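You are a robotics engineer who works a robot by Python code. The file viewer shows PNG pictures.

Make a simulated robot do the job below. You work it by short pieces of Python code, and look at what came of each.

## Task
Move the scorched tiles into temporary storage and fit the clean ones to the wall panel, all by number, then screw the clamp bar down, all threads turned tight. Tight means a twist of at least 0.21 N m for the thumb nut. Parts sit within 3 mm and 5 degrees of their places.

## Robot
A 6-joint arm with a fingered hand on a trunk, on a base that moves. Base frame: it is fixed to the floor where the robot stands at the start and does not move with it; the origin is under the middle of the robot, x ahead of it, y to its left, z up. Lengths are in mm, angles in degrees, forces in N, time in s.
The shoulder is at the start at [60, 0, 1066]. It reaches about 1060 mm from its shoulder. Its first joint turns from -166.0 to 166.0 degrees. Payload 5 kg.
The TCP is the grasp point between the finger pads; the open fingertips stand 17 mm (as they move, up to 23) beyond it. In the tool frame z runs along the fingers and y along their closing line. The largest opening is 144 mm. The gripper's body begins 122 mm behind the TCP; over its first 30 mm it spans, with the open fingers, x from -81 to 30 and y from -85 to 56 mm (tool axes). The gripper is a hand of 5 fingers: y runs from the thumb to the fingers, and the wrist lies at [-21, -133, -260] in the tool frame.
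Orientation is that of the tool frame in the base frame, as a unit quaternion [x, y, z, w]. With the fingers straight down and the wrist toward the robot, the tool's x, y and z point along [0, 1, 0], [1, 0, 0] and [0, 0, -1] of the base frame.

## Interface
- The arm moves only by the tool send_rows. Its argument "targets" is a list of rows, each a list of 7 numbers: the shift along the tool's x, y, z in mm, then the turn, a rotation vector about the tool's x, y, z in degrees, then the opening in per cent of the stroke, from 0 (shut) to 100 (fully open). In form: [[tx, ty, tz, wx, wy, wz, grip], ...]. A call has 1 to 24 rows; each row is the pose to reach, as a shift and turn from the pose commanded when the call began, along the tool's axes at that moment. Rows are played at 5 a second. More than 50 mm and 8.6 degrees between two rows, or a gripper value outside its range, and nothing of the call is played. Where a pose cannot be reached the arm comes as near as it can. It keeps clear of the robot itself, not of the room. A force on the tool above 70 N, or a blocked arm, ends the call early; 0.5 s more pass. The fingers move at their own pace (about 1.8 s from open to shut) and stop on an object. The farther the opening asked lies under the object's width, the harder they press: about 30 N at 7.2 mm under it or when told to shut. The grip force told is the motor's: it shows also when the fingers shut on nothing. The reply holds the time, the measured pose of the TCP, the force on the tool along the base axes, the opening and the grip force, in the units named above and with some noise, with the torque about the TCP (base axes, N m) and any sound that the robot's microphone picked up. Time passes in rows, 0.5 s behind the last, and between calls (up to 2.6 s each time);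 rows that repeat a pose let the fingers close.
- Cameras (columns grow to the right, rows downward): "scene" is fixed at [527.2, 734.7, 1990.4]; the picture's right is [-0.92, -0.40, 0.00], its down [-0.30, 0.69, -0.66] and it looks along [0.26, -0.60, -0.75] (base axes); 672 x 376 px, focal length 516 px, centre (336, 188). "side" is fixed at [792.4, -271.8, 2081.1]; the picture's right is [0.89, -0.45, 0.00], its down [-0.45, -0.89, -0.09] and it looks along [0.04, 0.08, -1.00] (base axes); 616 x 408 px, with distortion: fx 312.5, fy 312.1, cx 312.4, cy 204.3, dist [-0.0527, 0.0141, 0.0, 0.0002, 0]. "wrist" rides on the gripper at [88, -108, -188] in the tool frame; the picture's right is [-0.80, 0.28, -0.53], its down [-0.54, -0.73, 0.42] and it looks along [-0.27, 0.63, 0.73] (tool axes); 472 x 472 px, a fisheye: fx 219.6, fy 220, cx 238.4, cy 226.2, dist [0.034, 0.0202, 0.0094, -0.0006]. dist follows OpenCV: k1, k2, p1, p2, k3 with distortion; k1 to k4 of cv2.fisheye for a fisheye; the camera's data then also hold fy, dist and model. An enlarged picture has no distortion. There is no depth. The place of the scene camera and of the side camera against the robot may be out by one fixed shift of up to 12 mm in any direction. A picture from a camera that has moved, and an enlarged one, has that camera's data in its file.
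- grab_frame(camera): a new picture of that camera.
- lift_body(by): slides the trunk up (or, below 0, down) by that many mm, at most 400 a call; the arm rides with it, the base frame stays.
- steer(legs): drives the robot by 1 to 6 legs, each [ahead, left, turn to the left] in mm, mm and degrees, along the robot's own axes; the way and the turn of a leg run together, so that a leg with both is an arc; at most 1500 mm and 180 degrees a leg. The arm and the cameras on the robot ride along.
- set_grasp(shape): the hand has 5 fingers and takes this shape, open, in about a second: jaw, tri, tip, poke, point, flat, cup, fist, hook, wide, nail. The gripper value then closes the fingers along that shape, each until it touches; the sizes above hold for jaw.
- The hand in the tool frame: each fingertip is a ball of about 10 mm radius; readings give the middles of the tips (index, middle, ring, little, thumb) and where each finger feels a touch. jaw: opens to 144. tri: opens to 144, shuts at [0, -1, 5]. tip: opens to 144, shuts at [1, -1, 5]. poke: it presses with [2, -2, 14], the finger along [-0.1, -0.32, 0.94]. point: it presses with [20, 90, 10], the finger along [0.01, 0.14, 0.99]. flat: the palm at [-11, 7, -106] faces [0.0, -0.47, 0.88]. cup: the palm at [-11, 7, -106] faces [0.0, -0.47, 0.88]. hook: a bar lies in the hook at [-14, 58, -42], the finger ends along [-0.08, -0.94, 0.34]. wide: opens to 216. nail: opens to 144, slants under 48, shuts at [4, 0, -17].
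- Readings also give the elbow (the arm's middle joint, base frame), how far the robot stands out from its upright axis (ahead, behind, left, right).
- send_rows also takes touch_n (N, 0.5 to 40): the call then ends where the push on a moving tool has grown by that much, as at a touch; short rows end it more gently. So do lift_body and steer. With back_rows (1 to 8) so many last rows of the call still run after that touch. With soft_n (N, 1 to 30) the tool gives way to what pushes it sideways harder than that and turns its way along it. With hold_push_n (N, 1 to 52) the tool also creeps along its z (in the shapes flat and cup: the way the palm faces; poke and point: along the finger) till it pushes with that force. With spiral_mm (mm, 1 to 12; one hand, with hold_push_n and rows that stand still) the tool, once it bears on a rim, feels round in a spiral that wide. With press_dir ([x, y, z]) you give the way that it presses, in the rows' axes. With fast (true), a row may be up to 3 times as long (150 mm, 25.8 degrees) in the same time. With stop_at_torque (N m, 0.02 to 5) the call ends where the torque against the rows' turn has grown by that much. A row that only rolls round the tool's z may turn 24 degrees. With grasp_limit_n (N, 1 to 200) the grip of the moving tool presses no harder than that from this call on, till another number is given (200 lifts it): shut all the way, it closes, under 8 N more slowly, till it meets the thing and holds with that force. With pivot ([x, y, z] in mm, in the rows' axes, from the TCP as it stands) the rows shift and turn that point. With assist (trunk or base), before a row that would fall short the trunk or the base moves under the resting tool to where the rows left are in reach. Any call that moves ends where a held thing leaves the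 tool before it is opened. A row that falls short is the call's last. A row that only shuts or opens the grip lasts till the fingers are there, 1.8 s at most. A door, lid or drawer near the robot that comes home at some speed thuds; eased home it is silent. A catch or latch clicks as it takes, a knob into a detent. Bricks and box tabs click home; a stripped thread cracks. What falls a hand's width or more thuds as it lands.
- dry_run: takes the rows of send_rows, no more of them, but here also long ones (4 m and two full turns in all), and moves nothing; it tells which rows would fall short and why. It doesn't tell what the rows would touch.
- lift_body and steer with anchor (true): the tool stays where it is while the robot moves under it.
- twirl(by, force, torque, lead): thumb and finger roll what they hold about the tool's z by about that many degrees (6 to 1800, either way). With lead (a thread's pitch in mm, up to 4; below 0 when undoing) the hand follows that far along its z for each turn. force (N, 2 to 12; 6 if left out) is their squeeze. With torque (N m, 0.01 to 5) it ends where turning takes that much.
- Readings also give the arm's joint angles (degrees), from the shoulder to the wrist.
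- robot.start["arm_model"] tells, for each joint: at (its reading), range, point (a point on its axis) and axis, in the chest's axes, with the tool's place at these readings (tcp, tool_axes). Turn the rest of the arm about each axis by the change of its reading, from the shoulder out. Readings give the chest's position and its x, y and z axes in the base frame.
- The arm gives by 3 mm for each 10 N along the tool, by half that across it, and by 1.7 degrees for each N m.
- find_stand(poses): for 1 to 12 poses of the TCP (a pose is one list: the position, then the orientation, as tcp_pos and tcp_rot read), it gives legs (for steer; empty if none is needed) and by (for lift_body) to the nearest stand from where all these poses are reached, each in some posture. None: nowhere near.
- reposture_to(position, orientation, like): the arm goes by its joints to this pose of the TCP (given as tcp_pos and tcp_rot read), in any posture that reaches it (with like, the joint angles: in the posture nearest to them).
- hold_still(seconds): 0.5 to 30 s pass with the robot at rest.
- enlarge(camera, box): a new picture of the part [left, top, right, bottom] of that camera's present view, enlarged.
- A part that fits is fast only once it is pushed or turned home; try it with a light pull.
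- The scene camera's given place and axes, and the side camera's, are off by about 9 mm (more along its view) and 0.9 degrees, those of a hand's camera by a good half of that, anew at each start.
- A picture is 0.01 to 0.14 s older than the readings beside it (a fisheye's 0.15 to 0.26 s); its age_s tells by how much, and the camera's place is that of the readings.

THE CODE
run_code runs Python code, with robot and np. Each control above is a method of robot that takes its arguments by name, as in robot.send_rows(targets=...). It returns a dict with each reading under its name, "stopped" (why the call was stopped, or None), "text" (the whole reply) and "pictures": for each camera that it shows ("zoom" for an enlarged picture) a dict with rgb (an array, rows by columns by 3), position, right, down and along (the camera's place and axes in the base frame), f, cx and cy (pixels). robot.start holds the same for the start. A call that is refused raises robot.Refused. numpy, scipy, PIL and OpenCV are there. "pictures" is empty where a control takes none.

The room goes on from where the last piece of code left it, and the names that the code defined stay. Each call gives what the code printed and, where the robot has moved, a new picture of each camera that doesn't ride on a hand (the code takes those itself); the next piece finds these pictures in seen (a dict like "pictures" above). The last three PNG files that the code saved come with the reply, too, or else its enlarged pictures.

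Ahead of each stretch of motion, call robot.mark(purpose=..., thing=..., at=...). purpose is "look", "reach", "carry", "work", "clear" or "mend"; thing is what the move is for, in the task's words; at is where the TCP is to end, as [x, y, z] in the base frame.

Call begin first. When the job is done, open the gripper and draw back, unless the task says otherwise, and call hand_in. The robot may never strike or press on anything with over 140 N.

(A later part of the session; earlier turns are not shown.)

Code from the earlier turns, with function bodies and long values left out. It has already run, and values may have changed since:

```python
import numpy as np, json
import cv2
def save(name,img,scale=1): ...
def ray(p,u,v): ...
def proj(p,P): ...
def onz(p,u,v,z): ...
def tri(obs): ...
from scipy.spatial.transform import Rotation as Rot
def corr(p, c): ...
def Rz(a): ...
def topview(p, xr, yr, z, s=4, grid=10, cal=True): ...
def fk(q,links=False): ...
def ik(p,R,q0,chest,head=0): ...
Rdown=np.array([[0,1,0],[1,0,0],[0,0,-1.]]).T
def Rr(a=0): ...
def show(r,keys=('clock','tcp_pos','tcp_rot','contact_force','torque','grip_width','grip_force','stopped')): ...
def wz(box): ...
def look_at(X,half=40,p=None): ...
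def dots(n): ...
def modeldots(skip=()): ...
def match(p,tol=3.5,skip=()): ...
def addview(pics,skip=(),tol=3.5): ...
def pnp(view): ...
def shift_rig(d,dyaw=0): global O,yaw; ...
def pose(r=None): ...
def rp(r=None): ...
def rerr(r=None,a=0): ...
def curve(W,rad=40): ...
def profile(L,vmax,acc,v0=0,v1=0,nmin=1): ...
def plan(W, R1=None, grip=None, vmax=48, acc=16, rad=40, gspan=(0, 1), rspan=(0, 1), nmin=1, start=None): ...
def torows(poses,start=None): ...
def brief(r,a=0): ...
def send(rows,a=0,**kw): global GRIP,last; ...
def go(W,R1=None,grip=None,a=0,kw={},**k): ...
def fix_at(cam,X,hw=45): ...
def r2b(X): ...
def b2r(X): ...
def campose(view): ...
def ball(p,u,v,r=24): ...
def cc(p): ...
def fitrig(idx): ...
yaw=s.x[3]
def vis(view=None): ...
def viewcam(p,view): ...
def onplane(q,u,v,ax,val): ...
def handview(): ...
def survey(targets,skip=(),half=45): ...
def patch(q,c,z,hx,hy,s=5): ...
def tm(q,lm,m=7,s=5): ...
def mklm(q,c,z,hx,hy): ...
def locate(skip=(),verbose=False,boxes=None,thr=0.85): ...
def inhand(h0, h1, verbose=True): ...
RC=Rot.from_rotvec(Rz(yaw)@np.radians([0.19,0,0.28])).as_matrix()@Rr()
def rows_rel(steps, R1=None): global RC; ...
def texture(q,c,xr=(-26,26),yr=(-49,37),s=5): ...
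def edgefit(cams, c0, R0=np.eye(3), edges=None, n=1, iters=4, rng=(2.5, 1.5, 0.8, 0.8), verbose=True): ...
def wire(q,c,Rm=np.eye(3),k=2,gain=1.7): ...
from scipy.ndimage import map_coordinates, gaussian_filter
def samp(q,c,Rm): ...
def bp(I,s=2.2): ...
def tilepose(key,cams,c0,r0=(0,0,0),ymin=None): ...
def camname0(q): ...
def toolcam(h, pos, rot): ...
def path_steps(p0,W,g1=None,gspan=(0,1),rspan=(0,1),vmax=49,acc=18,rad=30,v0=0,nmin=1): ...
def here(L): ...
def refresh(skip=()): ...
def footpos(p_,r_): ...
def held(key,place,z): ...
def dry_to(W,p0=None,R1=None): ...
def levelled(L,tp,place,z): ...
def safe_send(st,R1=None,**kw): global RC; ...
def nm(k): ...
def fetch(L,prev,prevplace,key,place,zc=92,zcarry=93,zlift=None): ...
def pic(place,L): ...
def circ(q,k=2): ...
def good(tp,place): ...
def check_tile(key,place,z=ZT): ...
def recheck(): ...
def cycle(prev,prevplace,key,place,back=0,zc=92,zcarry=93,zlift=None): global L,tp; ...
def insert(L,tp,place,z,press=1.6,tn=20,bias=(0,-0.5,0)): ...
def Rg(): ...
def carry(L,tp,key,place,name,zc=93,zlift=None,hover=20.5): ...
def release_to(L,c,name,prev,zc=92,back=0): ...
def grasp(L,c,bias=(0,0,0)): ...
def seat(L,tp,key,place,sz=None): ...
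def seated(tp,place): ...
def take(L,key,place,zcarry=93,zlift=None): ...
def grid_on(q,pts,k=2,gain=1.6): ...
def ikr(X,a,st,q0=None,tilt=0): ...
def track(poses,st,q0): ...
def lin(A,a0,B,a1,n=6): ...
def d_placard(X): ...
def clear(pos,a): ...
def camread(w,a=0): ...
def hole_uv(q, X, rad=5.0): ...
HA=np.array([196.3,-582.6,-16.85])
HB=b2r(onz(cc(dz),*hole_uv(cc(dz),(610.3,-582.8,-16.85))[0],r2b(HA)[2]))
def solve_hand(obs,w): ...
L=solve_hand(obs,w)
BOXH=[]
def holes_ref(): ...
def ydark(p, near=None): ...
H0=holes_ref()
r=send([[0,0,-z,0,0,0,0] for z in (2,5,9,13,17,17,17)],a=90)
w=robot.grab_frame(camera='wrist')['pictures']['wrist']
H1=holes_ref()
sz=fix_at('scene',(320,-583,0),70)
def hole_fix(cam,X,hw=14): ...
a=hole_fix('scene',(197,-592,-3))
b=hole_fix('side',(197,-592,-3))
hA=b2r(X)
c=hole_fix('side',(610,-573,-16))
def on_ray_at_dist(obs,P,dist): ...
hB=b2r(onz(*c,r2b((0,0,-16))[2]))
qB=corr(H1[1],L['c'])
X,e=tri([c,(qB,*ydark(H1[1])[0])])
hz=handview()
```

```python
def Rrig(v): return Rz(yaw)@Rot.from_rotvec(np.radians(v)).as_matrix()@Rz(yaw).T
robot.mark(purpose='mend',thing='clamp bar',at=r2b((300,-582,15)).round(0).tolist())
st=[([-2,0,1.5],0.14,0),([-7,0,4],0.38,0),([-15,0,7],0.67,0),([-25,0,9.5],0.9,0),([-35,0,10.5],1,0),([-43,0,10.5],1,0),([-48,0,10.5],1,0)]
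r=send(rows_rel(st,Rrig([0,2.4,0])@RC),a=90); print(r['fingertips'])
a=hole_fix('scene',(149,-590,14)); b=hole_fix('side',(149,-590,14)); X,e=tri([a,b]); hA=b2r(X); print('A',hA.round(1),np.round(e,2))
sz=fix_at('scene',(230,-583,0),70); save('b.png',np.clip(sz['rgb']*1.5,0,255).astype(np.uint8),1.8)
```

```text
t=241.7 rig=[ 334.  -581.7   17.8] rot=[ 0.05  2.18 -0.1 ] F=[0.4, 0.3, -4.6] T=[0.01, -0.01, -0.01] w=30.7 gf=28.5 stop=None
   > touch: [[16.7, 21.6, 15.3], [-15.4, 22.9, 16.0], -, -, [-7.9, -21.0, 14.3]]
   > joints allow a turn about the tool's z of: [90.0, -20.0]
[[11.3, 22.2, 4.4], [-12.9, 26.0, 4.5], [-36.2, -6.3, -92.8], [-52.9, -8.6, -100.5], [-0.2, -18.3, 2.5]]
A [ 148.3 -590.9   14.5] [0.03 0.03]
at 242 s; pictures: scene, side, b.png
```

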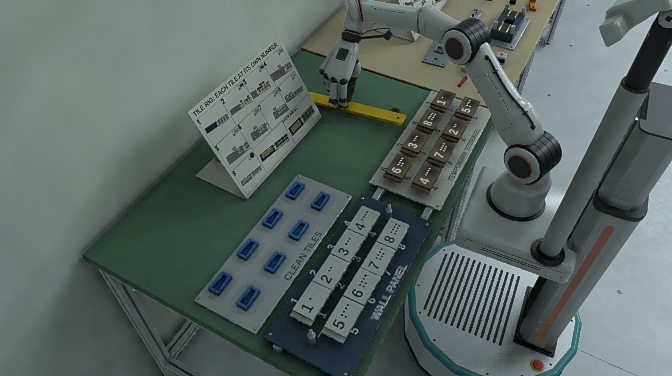

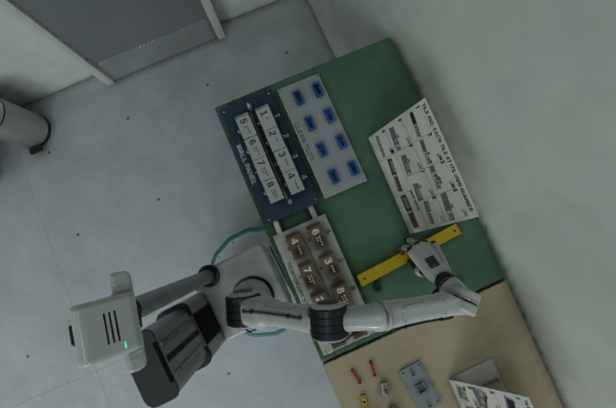

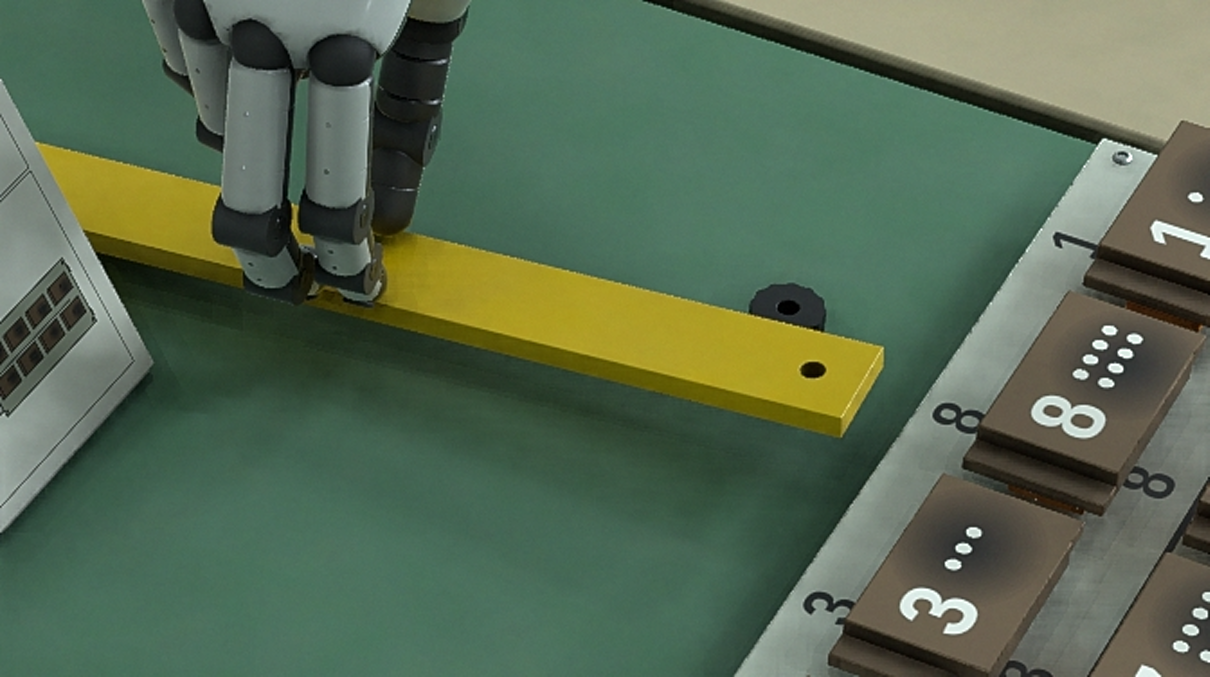

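```python
st=[([-6,0,0],0,0),([-18,0,0],0,0),([-29,0,0],0,0),([-33,0,-1.5],0.5,0),([-33,0,-3.8],1,0),([-33,0,-3.8],1,0),([-33,0,-3.8],1,0)]
r=send(rows_rel(st,Rrig([0,-0.5,0])@RC),a=90)
if r['mean force'][2]>-3.0:
    r=send(rows_rel([([0,0,0],0,40)]),a=90)
a=hole_fix('scene',(115,-590,10)); b=hole_fix('side',(115,-590,10)); X,e=tri([a,b]); hA=b2r(X); print('A',hA.round(1),np.round(e,2))
c=hole_fix('side',(528,-573,-15.5)); hB=b2r(onz(*c,r2b((0,0,-15.6))[2])); print('B',hB.round(1),np.linalg.norm(hB-hA).round(1))
sz=fix_at('scene',(230,-583,0),70); save('b.png',np.clip(sz['rgb']*1.5,0,255).astype(np.uint8),1.8)
```

```text
t=243.1 rig=[ 301.9 -582.6   13.9] rot=[ 0.16  2.18 -0.1 ] F=[-0.8, -0.4, -3.8] T=[0.02, -0.03, 0.0] w=30.7 gf=27.8 stop=None
   > mean force: [-0.63, -0.23, -3.25]
   > touch: [[16.8, 21.8, 15.1], [-15.3, 23.3, 16.3], -, -, [-9.2, -20.9, 13.6]]
   > joints allow a turn about the tool's z of: [90.0, -20.0]
A [ 115.3 -590.8    9.3] [0.03 0.03]
B [ 528.1 -570.9  -15.6] 414.1
at 243 s; pictures: scene, side, b.png
```

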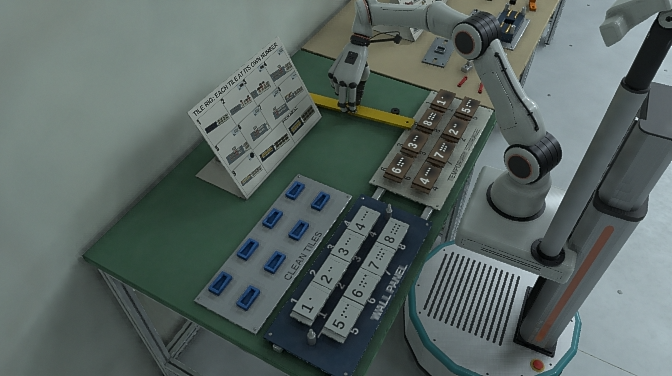

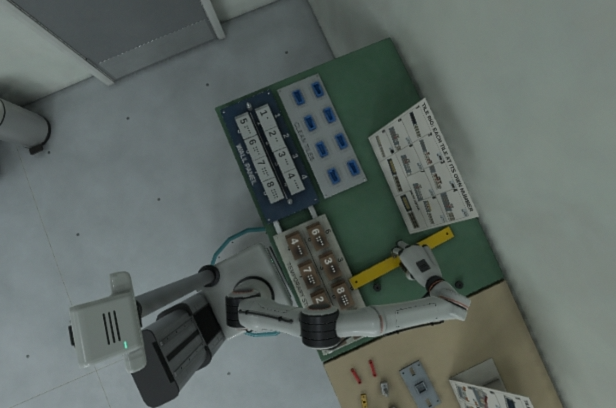

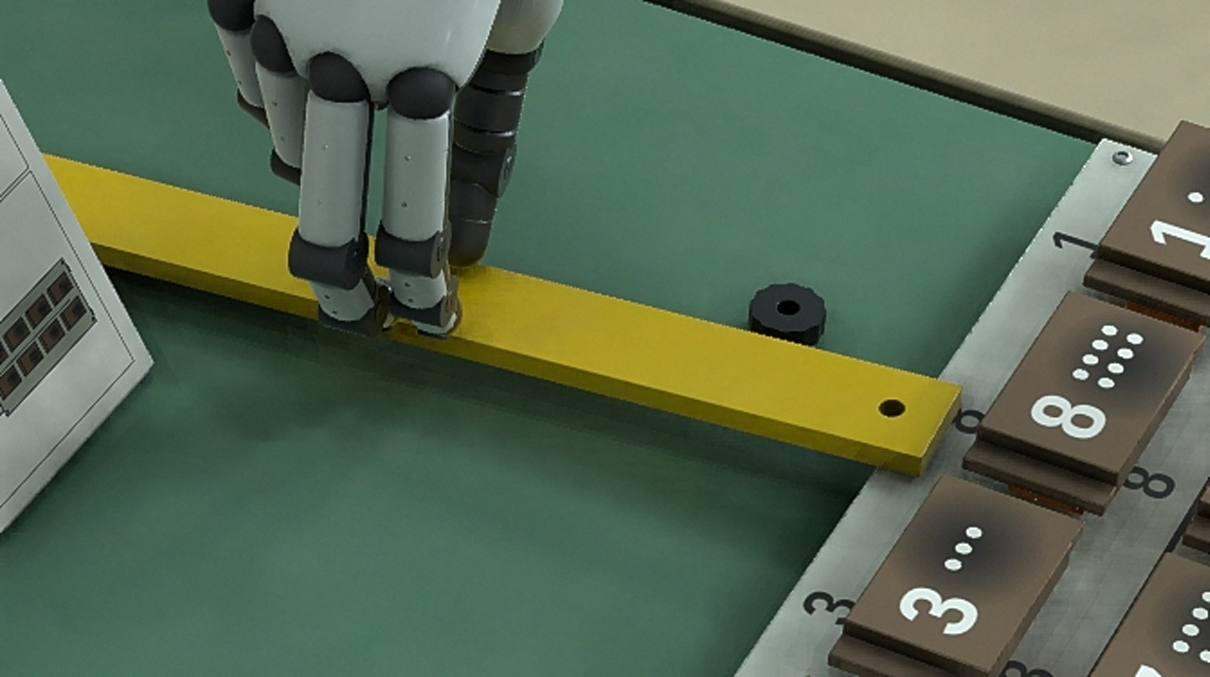

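```python
r=send(rows_rel([([0,0,-0.5],0,40)]),a=90)
a=hole_fix('scene',(115,-590,10)); b=hole_fix('side',(115,-590,10)); X,e=tri([a,b]); hA=b2r(X)
c=hole_fix('side',(528,-571,-15.5)); hB=b2r(onz(*c,r2b((0,0,-15.6))[2])); print('A',hA.round(1),'B',hB.round(1),np.linalg.norm(hB-hA).round(1))
assert abs(hA[2]-9.3)<1.5 and hA[0]<122
mid=(hA+hB)/2; dv=(hB-hA); byaw=np.degrees(np.arctan2(dv[1],dv[0])); bp_=np.degrees(np.arctan2(-dv[2],np.hypot(*dv[:2])))
w=robot.grab_frame(camera='wrist')['pictures']['wrist']; p0=0.5*(rp()+camread(w,90)[0]); print(mid,byaw,bp_,p0)
Rb=Rz(np.radians(byaw))@Rot.from_rotvec(np.radians([0,bp_,0])).as_matrix()
R1=Rz(yaw)@Rb@Rz(np.pi/2)@Rdown
goal=mid+[0,0,-1.6]; d=goal-p0
robot.mark(purpose='mend',thing='clamp bar',at=r2b(goal).round(0).tolist())
st=[(d*[0.25,0.5,0.05],0.4,40),(d*[0.65,1,0.3],0.85,40),(d*[0.92,1,0.65],1,40),(d*[1,1,0.92],1,40),(d,1,40),(d,1,0)]
r=send(rows_rel(st,R1),a=90,grasp_limit_n=28); print(r['fingertips'])
a=hole_fix('scene',hA); b=hole_fix('side',hA); X,e=tri([a,b]); hA=b2r(X); c=hole_fix('side',hB); hB=b2r(onz(*c,r2b((0,0,-15.6))[2])); print('A',hA.round(1),'B',hB.round(1))
w=robot.grab_frame(camera='wrist')['pictures']['wrist']; print(camread(w,90))
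hz=handview(); save('a.png',np.clip(hz['rgb']*1.5,0,255).astype(np.uint8),1.7)
sz=fix_at('scene',(320,-583,0),40); save('b.png',np.clip(sz['rgb']*1.5,0,255).astype(np.uint8),1.8)
```

```text
t=244.4 rig=[ 302.6 -582.1   12.7] rot=[0.29 1.84 0.01] F=[0.3, 0.0, 0.2] T=[-0.02, -0.03, -0.01] w=57.1 gf=0.1 stop=None
   > joints allow a turn about the tool's z of: [90.0, -20.0]
A [ 115.3 -590.7    8.7] B [ 527.9 -571.1  -15.6] 413.9
[ 321.59318783 -580.88536842   -3.428574  ] 2.725293393365563 3.3720243137356474 [ 302.37496306 -581.86999993   12.81047853]
t=247.1 rig=[ 320.3 -581.2   -4.7] rot=[0.01 3.32 2.76] F=[1.1, 1.0, 1.3] T=[0.06, -0.03, 0.02] w=36.6 gf=28.1 stop=None
   > touch: [[13.7, 22.5, 5.3], [-12.3, 22.0, 5.4], -, -, [-0.2, -21.7, 3.6]]
   > joints allow a turn about the tool's z of: [90.0, -10.0]
[[13.4, 29.1, 5.5], [-12.4, 29.1, 5.8], [-34.9, -10.5, -85.2], [-51.2, -9.9, -94.9], [-0.4, -29.8, 4.4]]
A [ 115.3 -591.     8.8] B [ 528.  -571.2  -15.6]
(array([ 320.90944026, -581.53036041,   -3.78170243]), array([0.02282798, 3.32270872, 2.78396726]))
at 247 s; pictures: scene, side, a.png, b.png
```

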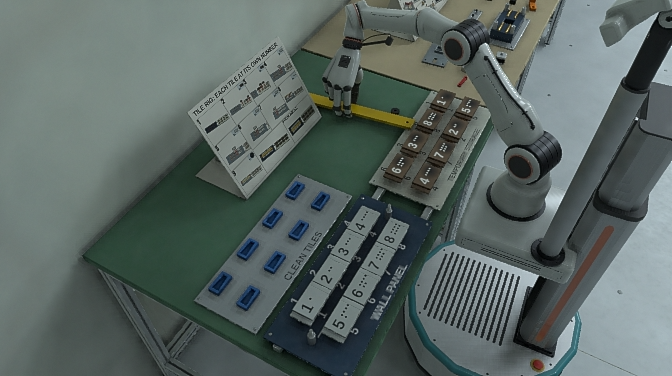

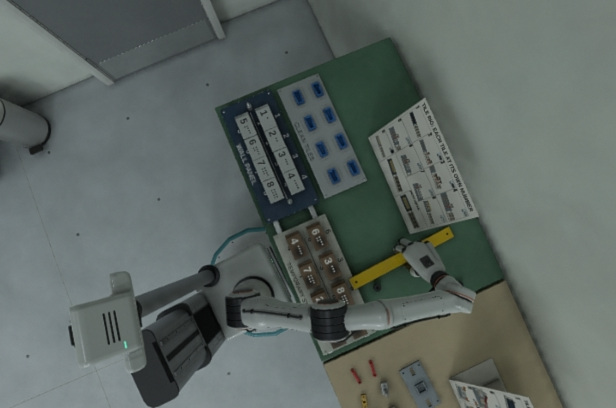

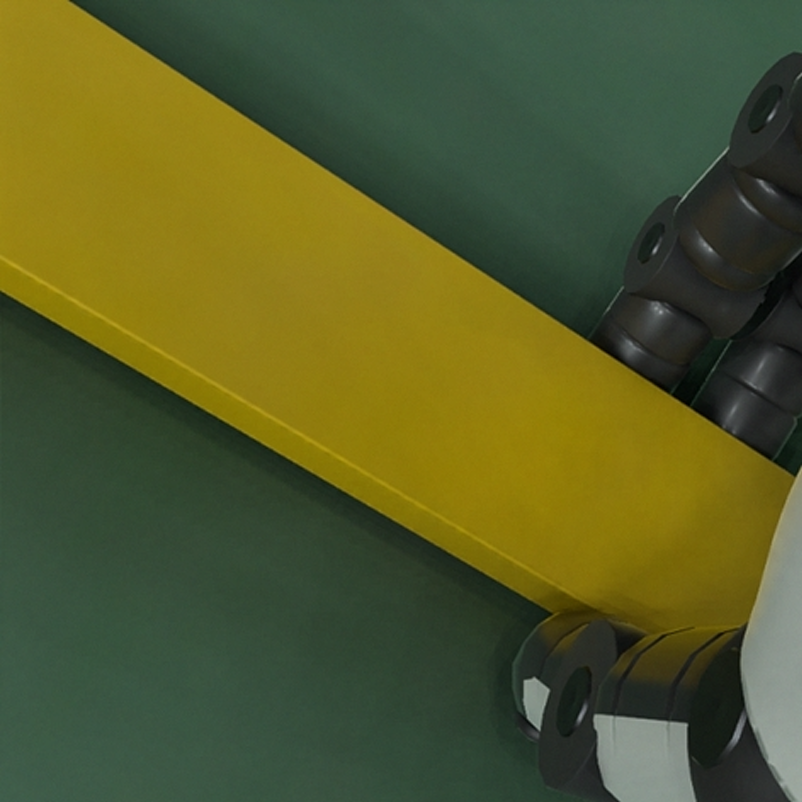

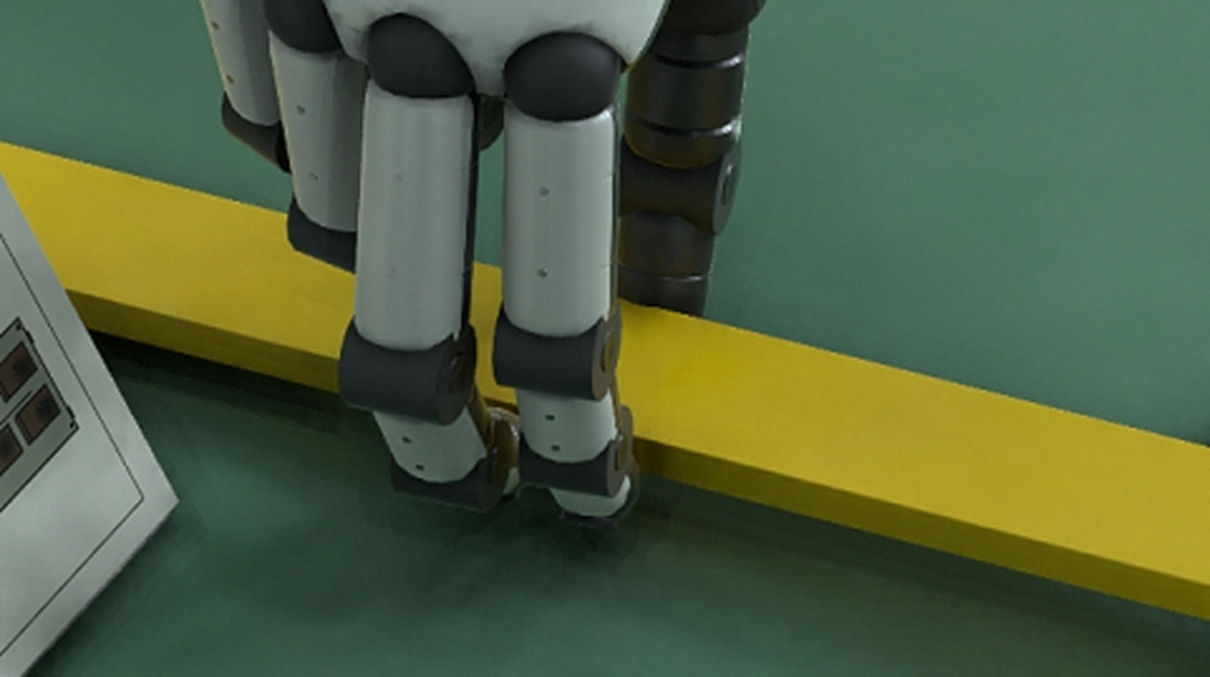

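```python
BOXH=[]
for X in (hA,hB):
    u,v=proj(cc(w),r2b(X))[0]; BOXH.append([int(u-24),int(v-24),int(u+24),int(v+24)])
H0=holes_ref(); hz0=handview(); REF=dict(hA=hA.copy(),hB=hB.copy(),w=w,H=H0,Rb=Rb.copy(),hz=hz0); print([ydark(p)[0].round(1) for p in H0])
robot.mark(purpose='carry',thing='clamp bar',at=r2b((5.2,-0.4,55)).round(0).tolist())
st=[([0,0,z],f,0) for z,f in ((2,0),(6,0),(12,0.2),(20,0.5),(28,0.8),(34,1),(36,1),(36,1))]
r=send(rows_rel(st,Rr(90+2.7)),a=90); print(r['fingertips'])
H1=holes_ref(); print([ydark(p)[0].round(1) for p in H1]); hz=handview()
a=hole_fix('scene',(115,-591,31)); b=hole_fix('side',(115,-591,31)); X,e=tri([a,b]); hA=b2r(X); print('A',hA.round(1),np.round(e,2))
c=hole_fix('side',(528,-571,31)); print('B',b2r(onz(*c,r2b((0,0,31))[2])).round(1),[p.round(1) for p in on_ray_at_dist(c,hA,413.95)])
save('a.png',np.clip(np.hstack([hz0['rgb'],hz['rgb']])*1.5,0,255).astype(np.uint8),1.5)
sz=fix_at('scene',(260,-583,30),70); save('b.png',np.clip(sz['rgb']*1.5,0,255).astype(np.uint8),1.8)
```

```text
[array([269.1, 244.5]), array([219.2, 213.1])]
t=249.2 rig=[ 319.5 -581.1   32.7] rot=[0.22 0.24 2.76] F=[-0.1, -0.5, -5.4] T=[0.01, -0.04, -0.05] w=35.5 gf=27.8 stop=None
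   > touch: [[12.7, 22.0, 6.3], [-12.3, 22.1, 6.0], -, -, [0.4, -21.7, 4.5]]
   > joints allow a turn about the tool's z of: [90.0, -10.0]
[[13.4, 29.1, 5.5], [-12.4, 29.1, 5.8], [-35.6, -6.2, -92.4], [-51.9, -7.9, -99.8], [-0.4, -29.8, 4.4]]
[array([261.1, 233.9]), array([199.4, 212.7])]
A [ 115.4 -592.    36.9] [0.02 0.02]
B [ 527.2 -570.4   31. ] [array([ 528.7, -571.1,   27.6]), array([ 403.7, -513.6,  323.4])]
at 249 s; pictures: scene, side, a.png, b.png
```

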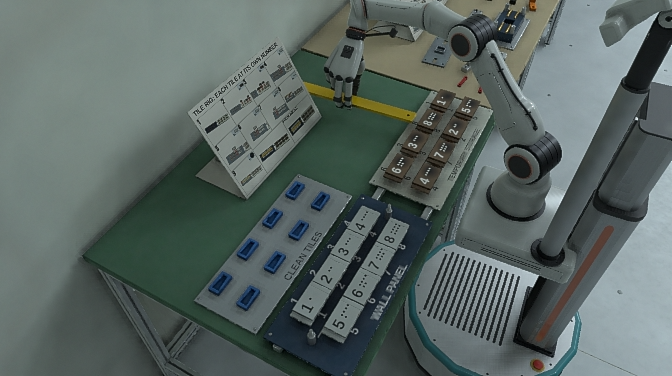

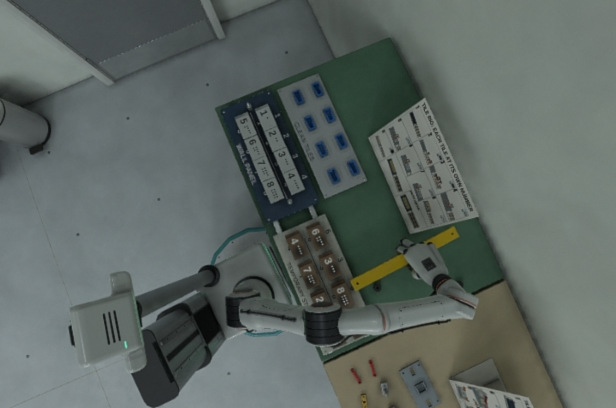

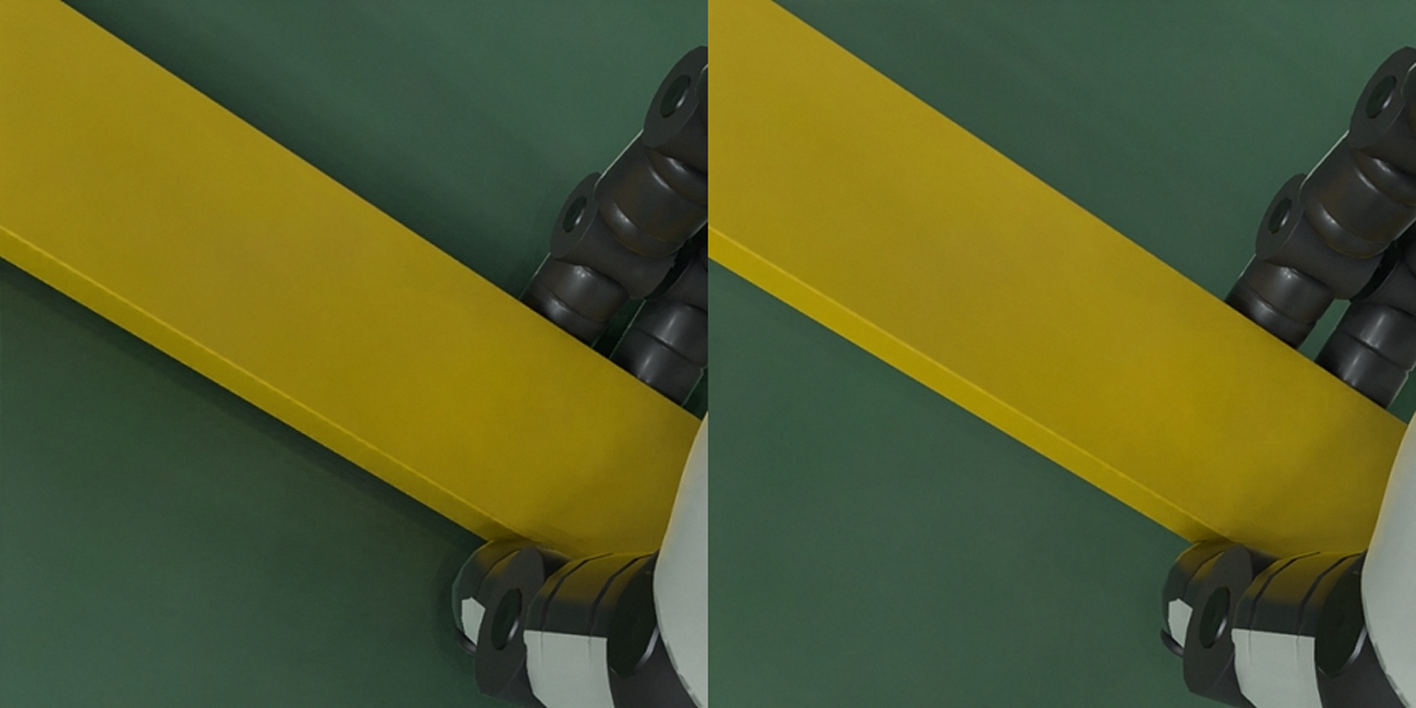

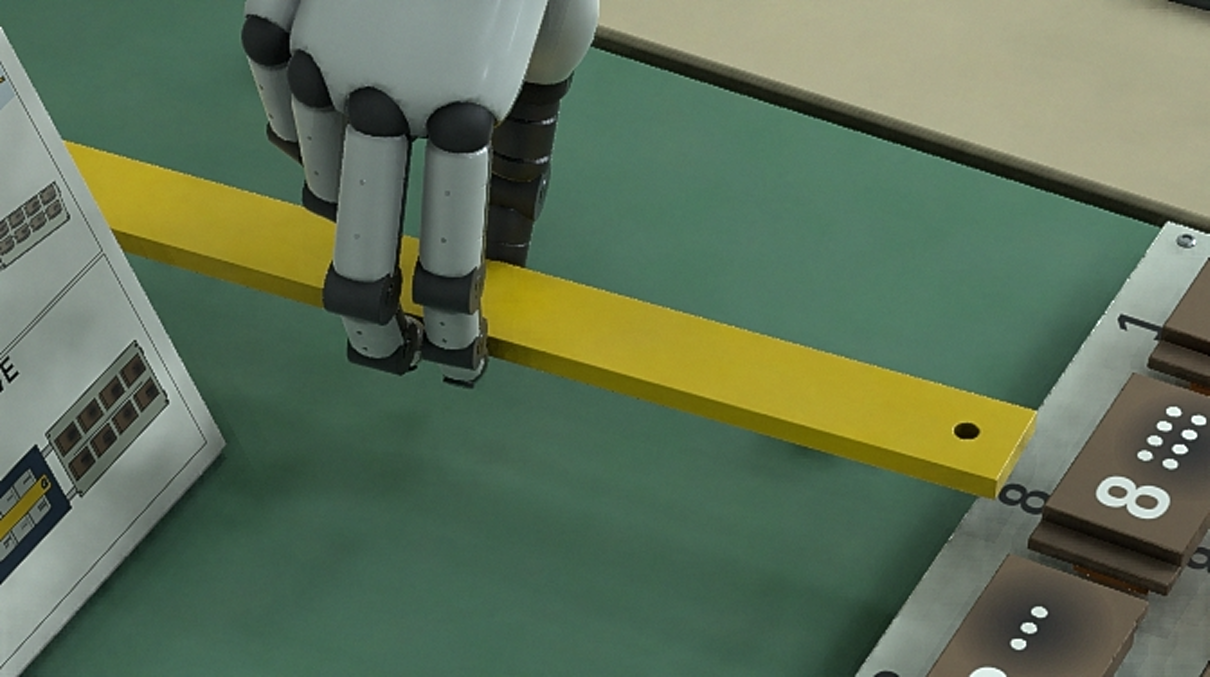

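```python
w=robot.grab_frame(camera='wrist')['pictures']['wrist']; p0=0.5*(rp()+camread(w,90)[0]); hB=np.array([528.7,-571.1,27.6])
SL=np.array([5.2,206.6,55.8]); SR=np.array([5.2,-207.3,55.8])
def barframe(hA,hB,roll=0):
    ex=(hA-hB)/np.linalg.norm(hA-hB); ey=np.cross([0,0,1],ex); ey/=np.linalg.norm(ey); ez=np.cross(ex,ey)
    return np.stack([ex,ey,ez],1)@Rot.from_rotvec([np.radians(roll),0,0]).as_matrix()
dR=barframe(SL,SR)@barframe(hA,hB).T
mid=(hA+hB)/2; hov=(SL+SR)/2+[0,0,19]+dR@(p0-mid); R1=Rz(yaw)@dR@Rz(yaw).T@RC
st=path_steps(p0,[(300,-581,95),(165,-500,97),(hov[0]+10,hov[1]-50,97),hov],vmax=43,acc=10,rad=70,rspan=(0.07,0.8))
rv=Rot.from_matrix(dR).as_rotvec(); bx=np.array([(a,b,c) for a in np.linspace(-227,227,31) for b in (-22,22) for c in (0,-10)])@barframe(hA,hB).T+mid-p0
print(len(st),hov.round(1))
for d,f,g in st:
    X=p0+d+Rot.from_rotvec(rv*f).apply(bx); over=X[(X[:,0]<80)]
    print((p0+d).round(0),round(np.degrees(np.linalg.norm(rv))*f,1),'placard',d_placard(X).min().round(0),'lowest over rig',over[:,2].min().round(0) if len(over) else '-','xmin',X[:,0].min().round(0))
```

```text
22 [ 5.5  1.3 75.2]
[ 319. -581.   37.] 0.0 placard 42.0 lowest over rig - xmin 93.0
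[ 315. -581.   51.] 0.0 placard 41.0 lowest over rig - xmin 88.0
[ 306. -580.   72.] 0.0 placard 39.0 lowest over rig 67.0 xmin 80.0
[ 281. -568.   89.] 4.2 placard 38.0 lowest over rig 83.0 xmin 55.0
[ 246. -548.   95.] 11.3 placard 43.0 lowest over rig 88.0 xmin 20.0
[ 211. -526.   96.] 18.5 placard 56.0 lowest over rig 88.0 xmin -12.0
[ 181. -497.   97.] 25.7 placard 69.0 lowest over rig 88.0 xmin -35.0
[ 158. -462.   97.] 33.0 placard 87.0 lowest over rig 88.0 xmin -48.0
[ 141. -424.   97.] 40.2 placard 107.0 lowest over rig 88.0 xmin -52.0
[ 127. -385.   97.] 47.5 placard 129.0 lowest over rig 87.0 xmin -49.0
[ 114. -345.   97.] 54.7 placard 156.0 lowest over rig 87.0 xmin -43.0
[ 101. -306.   97.] 62.0 placard 188.0 lowest over rig 87.0 xmin -34.0
[  87. -266.   97.] 69.2 placard 221.0 lowest over rig 86.0 xmin -24.0
[  74. -226.   97.] 76.5 placard 257.0 lowest over rig 86.0 xmin -11.0
[  61. -187.   97.] 83.7 placard 295.0 lowest over rig 86.0 xmin 3.0
[  48. -147.   97.] 90.9 placard 335.0 lowest over rig 86.0 xmin 18.0
[  35. -108.   97.] 92.9 placard 355.0 lowest over rig 87.0 xmin 13.0
[ 23. -69.  95.] 92.9 placard 367.0 lowest over rig 85.0 xmin 0.0
[ 14. -37.  91.] 92.9 placard 375.0 lowest over rig 80.0 xmin -9.0
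[  9. -16.  83.] 92.9 placard 378.0 lowest over rig 72.0 xmin -13.0
[ 6. -3. 77.] 92.9 placard 380.0 lowest over rig 67.0 xmin -16.0
[ 6.  1. 75.] 92.9 placard 380.0 lowest over rig 65.0 xmin -17.0
at 249 s; pictures: none, as the robot has not moved
```

```python
r=safe_send(st,R1); print(r['fingertips'],r['joint angles'])
def bar_now(z,verbose=True):
    w=robot.grab_frame(camera='wrist')['pictures']['wrist']; H=holes_ref(); out=[]; ims=[]
    for S_,h in ((SL,H[0]),(SR,H[1])):
        X0=np.array([S_[0],S_[1],z]); o=[]
        for cam in ('scene','side'):
            p=fix_at(cam,X0,14); q=cc(p); ims.append(cv2.resize(p['rgb'][:376,130:506],(236,236),interpolation=cv2.INTER_AREA))
            try: hh=ydark(p,proj(q,r2b(X0))[0])
            except Exception: hh=None
            if hh is not None and np.hypot(*(hh[0]-proj(q,r2b(X0))[0]))<110: o.append((q,*hh[0]))
        out.append(o); ims.append(cv2.resize(h['rgb'],(236,236),interpolation=cv2.INTER_AREA))
    save('a.png',np.clip(np.vstack([np.hstack(ims[:3]),np.hstack(ims[3:])])*1.5,0,255).astype(np.uint8),2)
    for o,S_ in zip(out,(SL,SR)):
        if len(o)==2: X,e=tri(o); print('  hole',(b2r(X)-S_).round(2),np.round(e,2))
        else: print('  cams',[camname0(a[0]) for a in o])
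    return out,H,w
out,H,w=bar_now(75); print([ydark(p)[0].round(1) for p in H],camread(w))
```

```text
t=254.9 rig=[ 6.3  1.5 75.6] rot=[-1.06  0.21  0.08] F=[0.3, -0.1, -5.9] T=[0.05, 0.0, -0.02] w=34.8 gf=27.9 stop=None
   > touch: [[13.3, 22.0, 6.2], [-12.4, 21.7, 6.4], -, -, [0.9, -22.6, 3.9]]
   > joints allow a turn about the tool's z of: [90.0, -50.0]
[[13.4, 29.1, 5.5], [-12.4, 29.1, 5.8], [-35.6, -6.2, -92.4], [-51.9, -7.9, -99.8], [1.1, -29.9, 3.6]] [-68.2, 11.3, 0.0, 102.6, -61.0, 71.6, 70.3]
  hole [ 2.68  2.2  17.5 ] [0.12 0.12]
  cams ['fix']
[array([268.8, 236.4]), array([202.1, 217.3])] (array([ 5.78010135,  1.74876321, 74.31996911]), array([-1.21470417,  0.13533592,  0.10382992]))
at 255 s; pictures: scene, side, a.png
```

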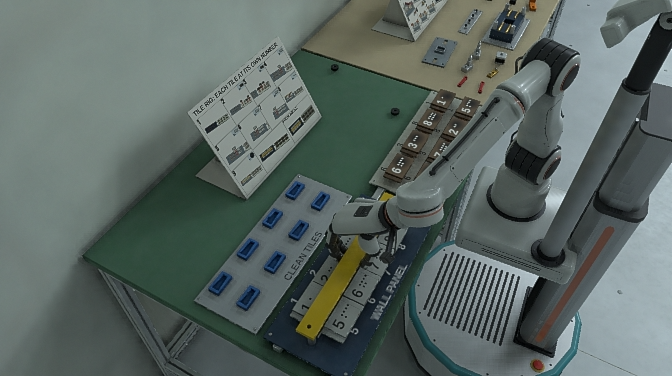

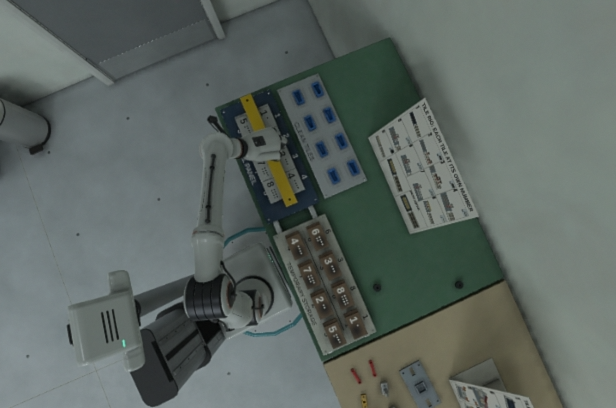

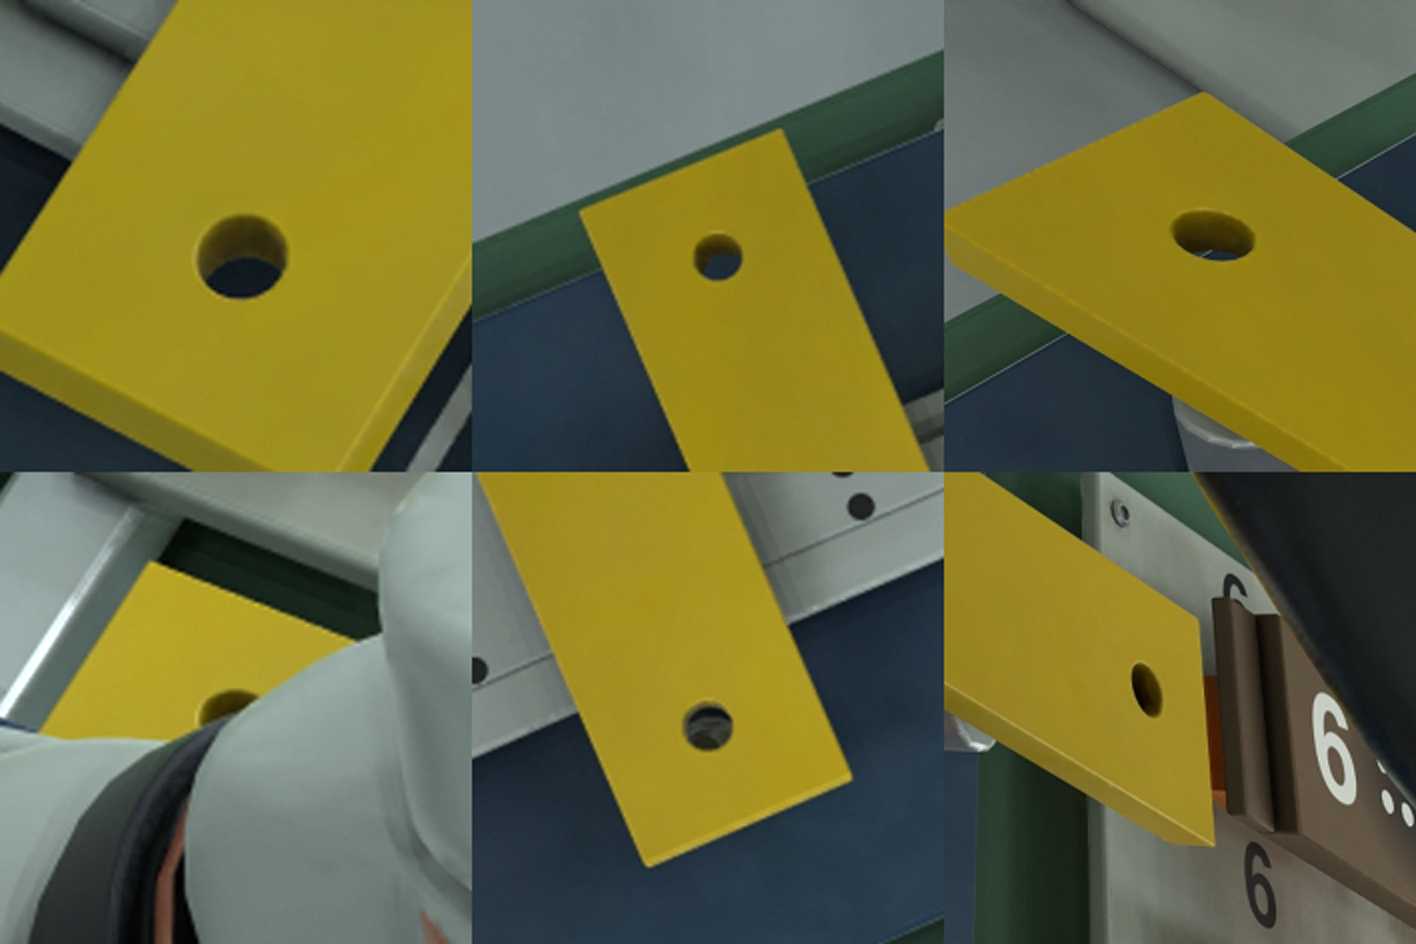

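```python
def yellow_edges(q,P0,P1,n=14,rng=3.0):
    # sub-pixel points of the bar's silhouette near the 3-D line P0-P1
    rgb=cv2.GaussianBlur(q['rgb'].astype(np.float32),(0,0),0.8); Y=(rgb[...,0]+rgb[...,1])/2-rgb[...,2]; H_,W_=Y.shape; pts_=[]
    a,b=proj(q,r2b([P0,P1])); t=(b-a)/np.linalg.norm(b-a); nrm=np.array([-t[1],t[0]]); k=np.linalg.norm(b-a)/np.linalg.norm(np.array(P1)-P0)
    for f in np.linspace(0.1,0.9,n):
        c=a+(b-a)*f; s=np.arange(-rng*k,rng*k,0.25); uv=c+s[:,None]*nrm
        if uv.min()<2 or uv[:,0].max()>W_-3 or uv[:,1].max()>H_-3: continue
        v=map_coordinates(Y,[uv[:,1],uv[:,0]],order=1); g=np.abs(np.gradient(v))
        if abs(v[0]-v[-1])<25: continue
        pts_.append(uv[g.argmax()])
    return np.array(pts_)
def bar_measure(z0=74):
    out,H,w=bar_now(z0); X,e=tri(out[0]); hA=b2r(X)
    Lc=locate(boxes=[[20,100,150,230],[20,200,150,330],[110,70,240,200],[190,70,320,200],[80,280,210,410]])
    c=Lc['c']; uA=ydark(H[0])[0]; uB=ydark(H[1])[0]
    print('  wrist residual at A (px)',(proj(corr(H[0],c),X)[0]-uA).round(1))
    sideB=[o for o in out[1] if o[0]['rgb'].shape[1]==616][0]
    XB,e=tri([sideB,(corr(H[1],c),*uB)]); hB=b2r(XB); print('  B',(hB-SR).round(2),np.round(e,2),'length',np.linalg.norm(hA-hB).round(2))
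    return hA,hB,Lc
hA,hB,L=bar_measure()
pa=fix_at('scene',hA+[0,10,0],20); pb=fix_at('side',hA+[0,10,0],16)
F=barframe(hA,hB); outl=[hA+F@np.array(v) for v in ((-40,22.2,0),(20.2,22.2,0),(20.2,-22.2,0),(-40,-22.2,0))]; outb=[p-F[:,2]*10 for p in outl]
save('b.png',grid_on(cc(pa),[(outl,''),(outb,'')],k=2,gain=1.3)); save('c.png',grid_on(cc(pb),[(outl,'')],k=2,gain=1.3))
```

```text
hole [ 2.68  2.21 17.52] [0.14 0.14]
  cams ['fix']
   seen [ 6.82  2.3  74.74] [-1.12  0.03  0.1 ] n=17 med=0.11 out=0 | seen-read [1.  0.5 0.4] [ 0.09 -0.11  0.  ]
  wrist residual at A (px) [0.8 5.5]
  B [ 2.67  2.57 19.43] [0.14 0.14] length 413.54
at 255 s; pictures: a.png, b.png, c.png
```

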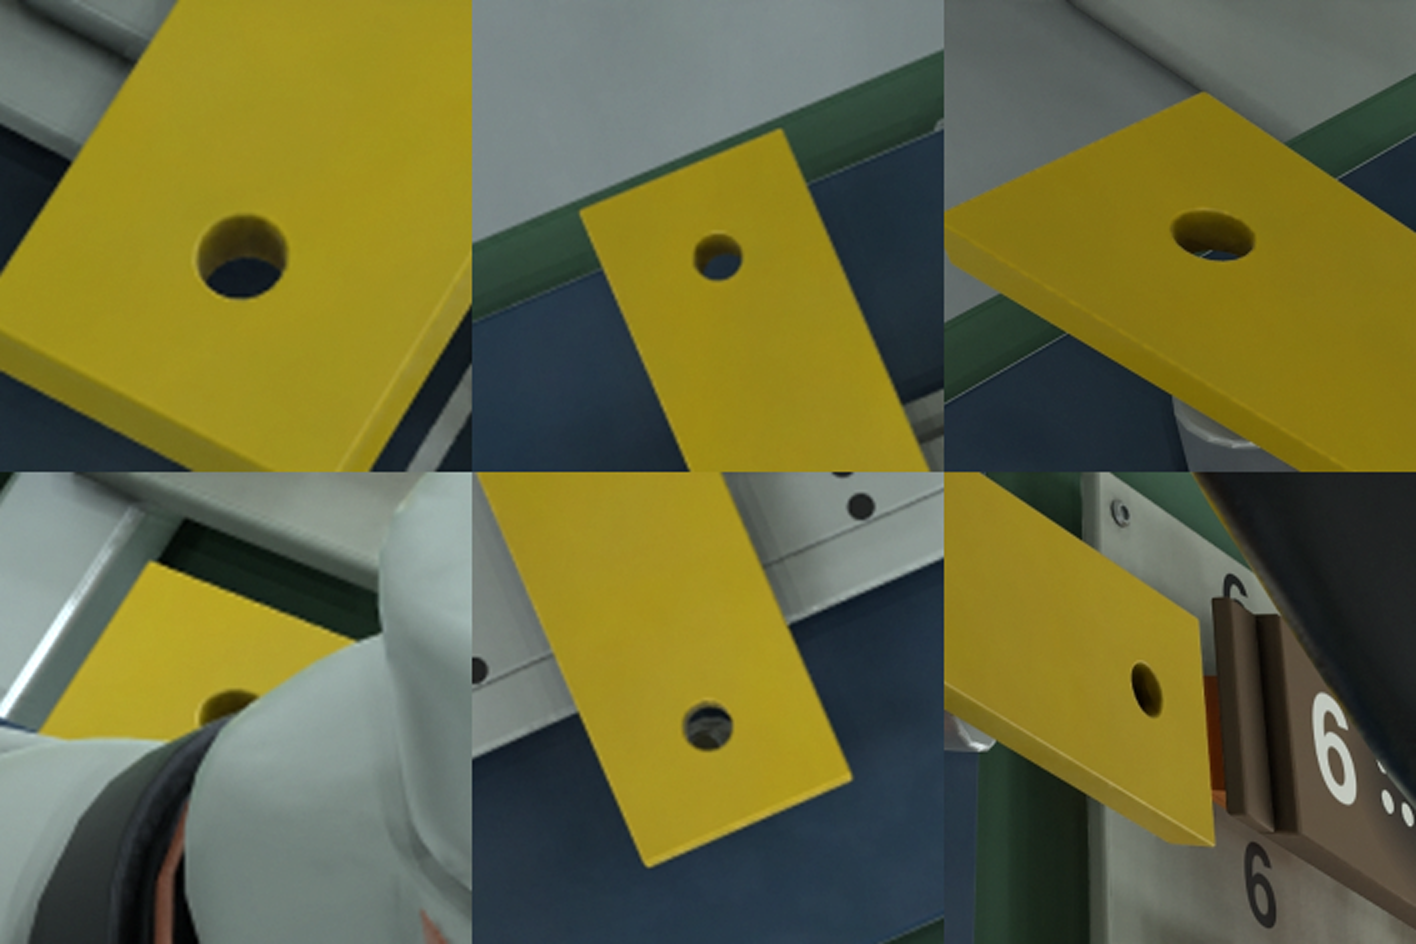

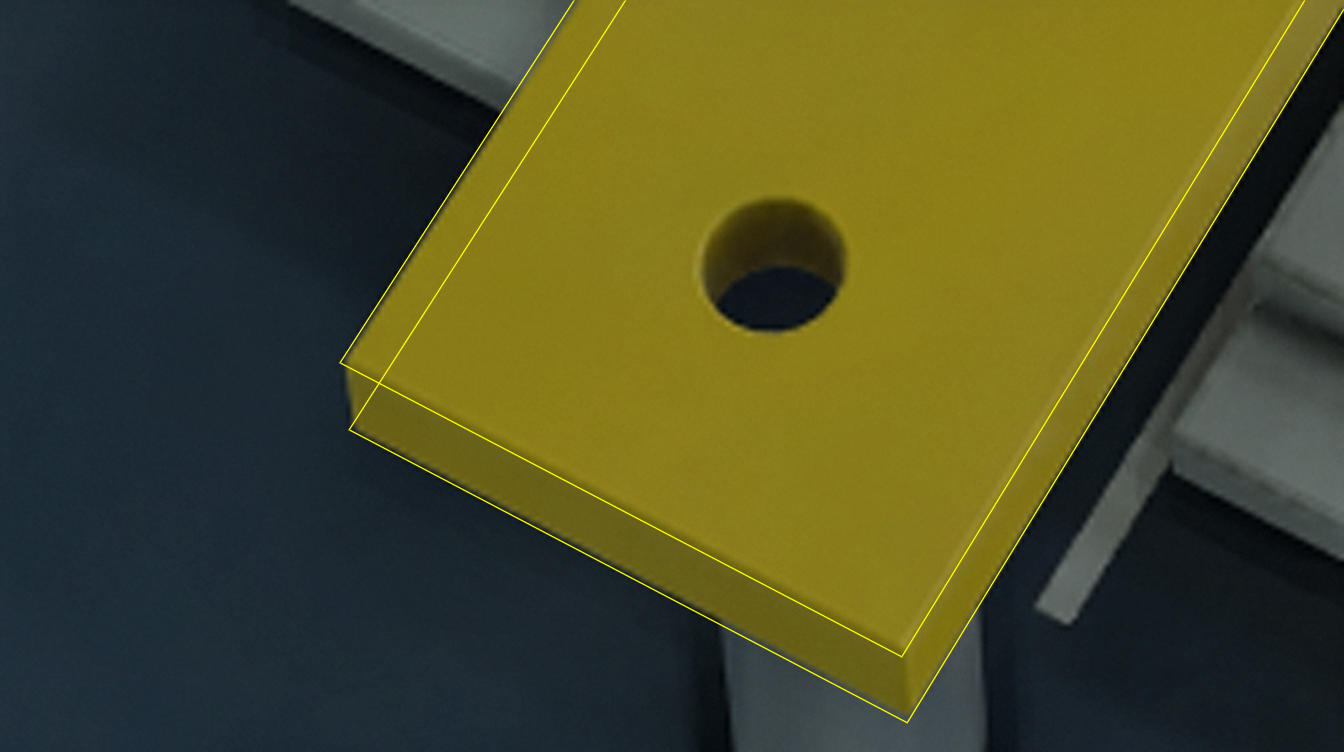

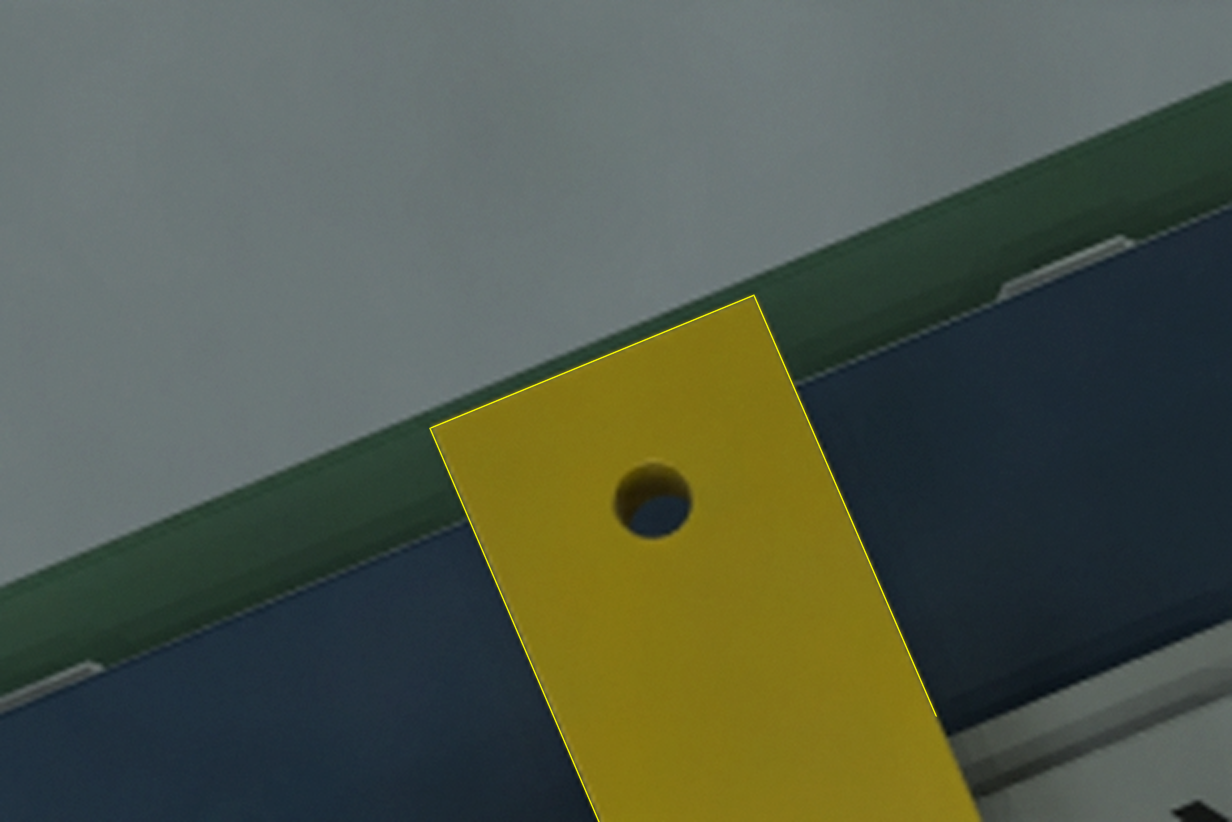

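```python
st=[([-1.8,-1.7,-2],0,0),([-2.45,-2.35,-4.2],0,0),([-2.45,-2.35,-5.0],0,0),([-2.45,-2.35,-5.0],0,0)]
r=send(rows_rel(st),touch_n=4)
hA,hB,L=bar_measure(69)
```

```text
t=256.1 rig=[ 3.9 -1.8 69.6] rot=[-1.13 -0.04 -0.25] F=[0.5, -0.5, -5.5] T=[-0.01, 0.02, 0.01] w=34.8 gf=28.2 stop=None
   > touch: [[13.6, 21.8, 5.6], [-11.2, 22.0, 5.5], -, -, [0.7, -22.3, 4.0]]
   > joints allow a turn about the tool's z of: [100.0, -50.0]
  hole [ 2.32 -0.48 12.79] [0.15 0.15]
  cams ['fix']
   seen [ 4.11 -1.2  68.43] [-1.28 -0.1   0.05] n=19 med=0.10 out=0 | seen-read [-0.2 -0.1 -2.3] [-0.02 -0.11  0.4 ]
  wrist residual at A (px) [  5.9 -14.3]
  B [-1.270e+00  1.000e-02  1.466e+01] [0.76 0.76] length 413.42
at 256 s; pictures: scene, side, a.png
```

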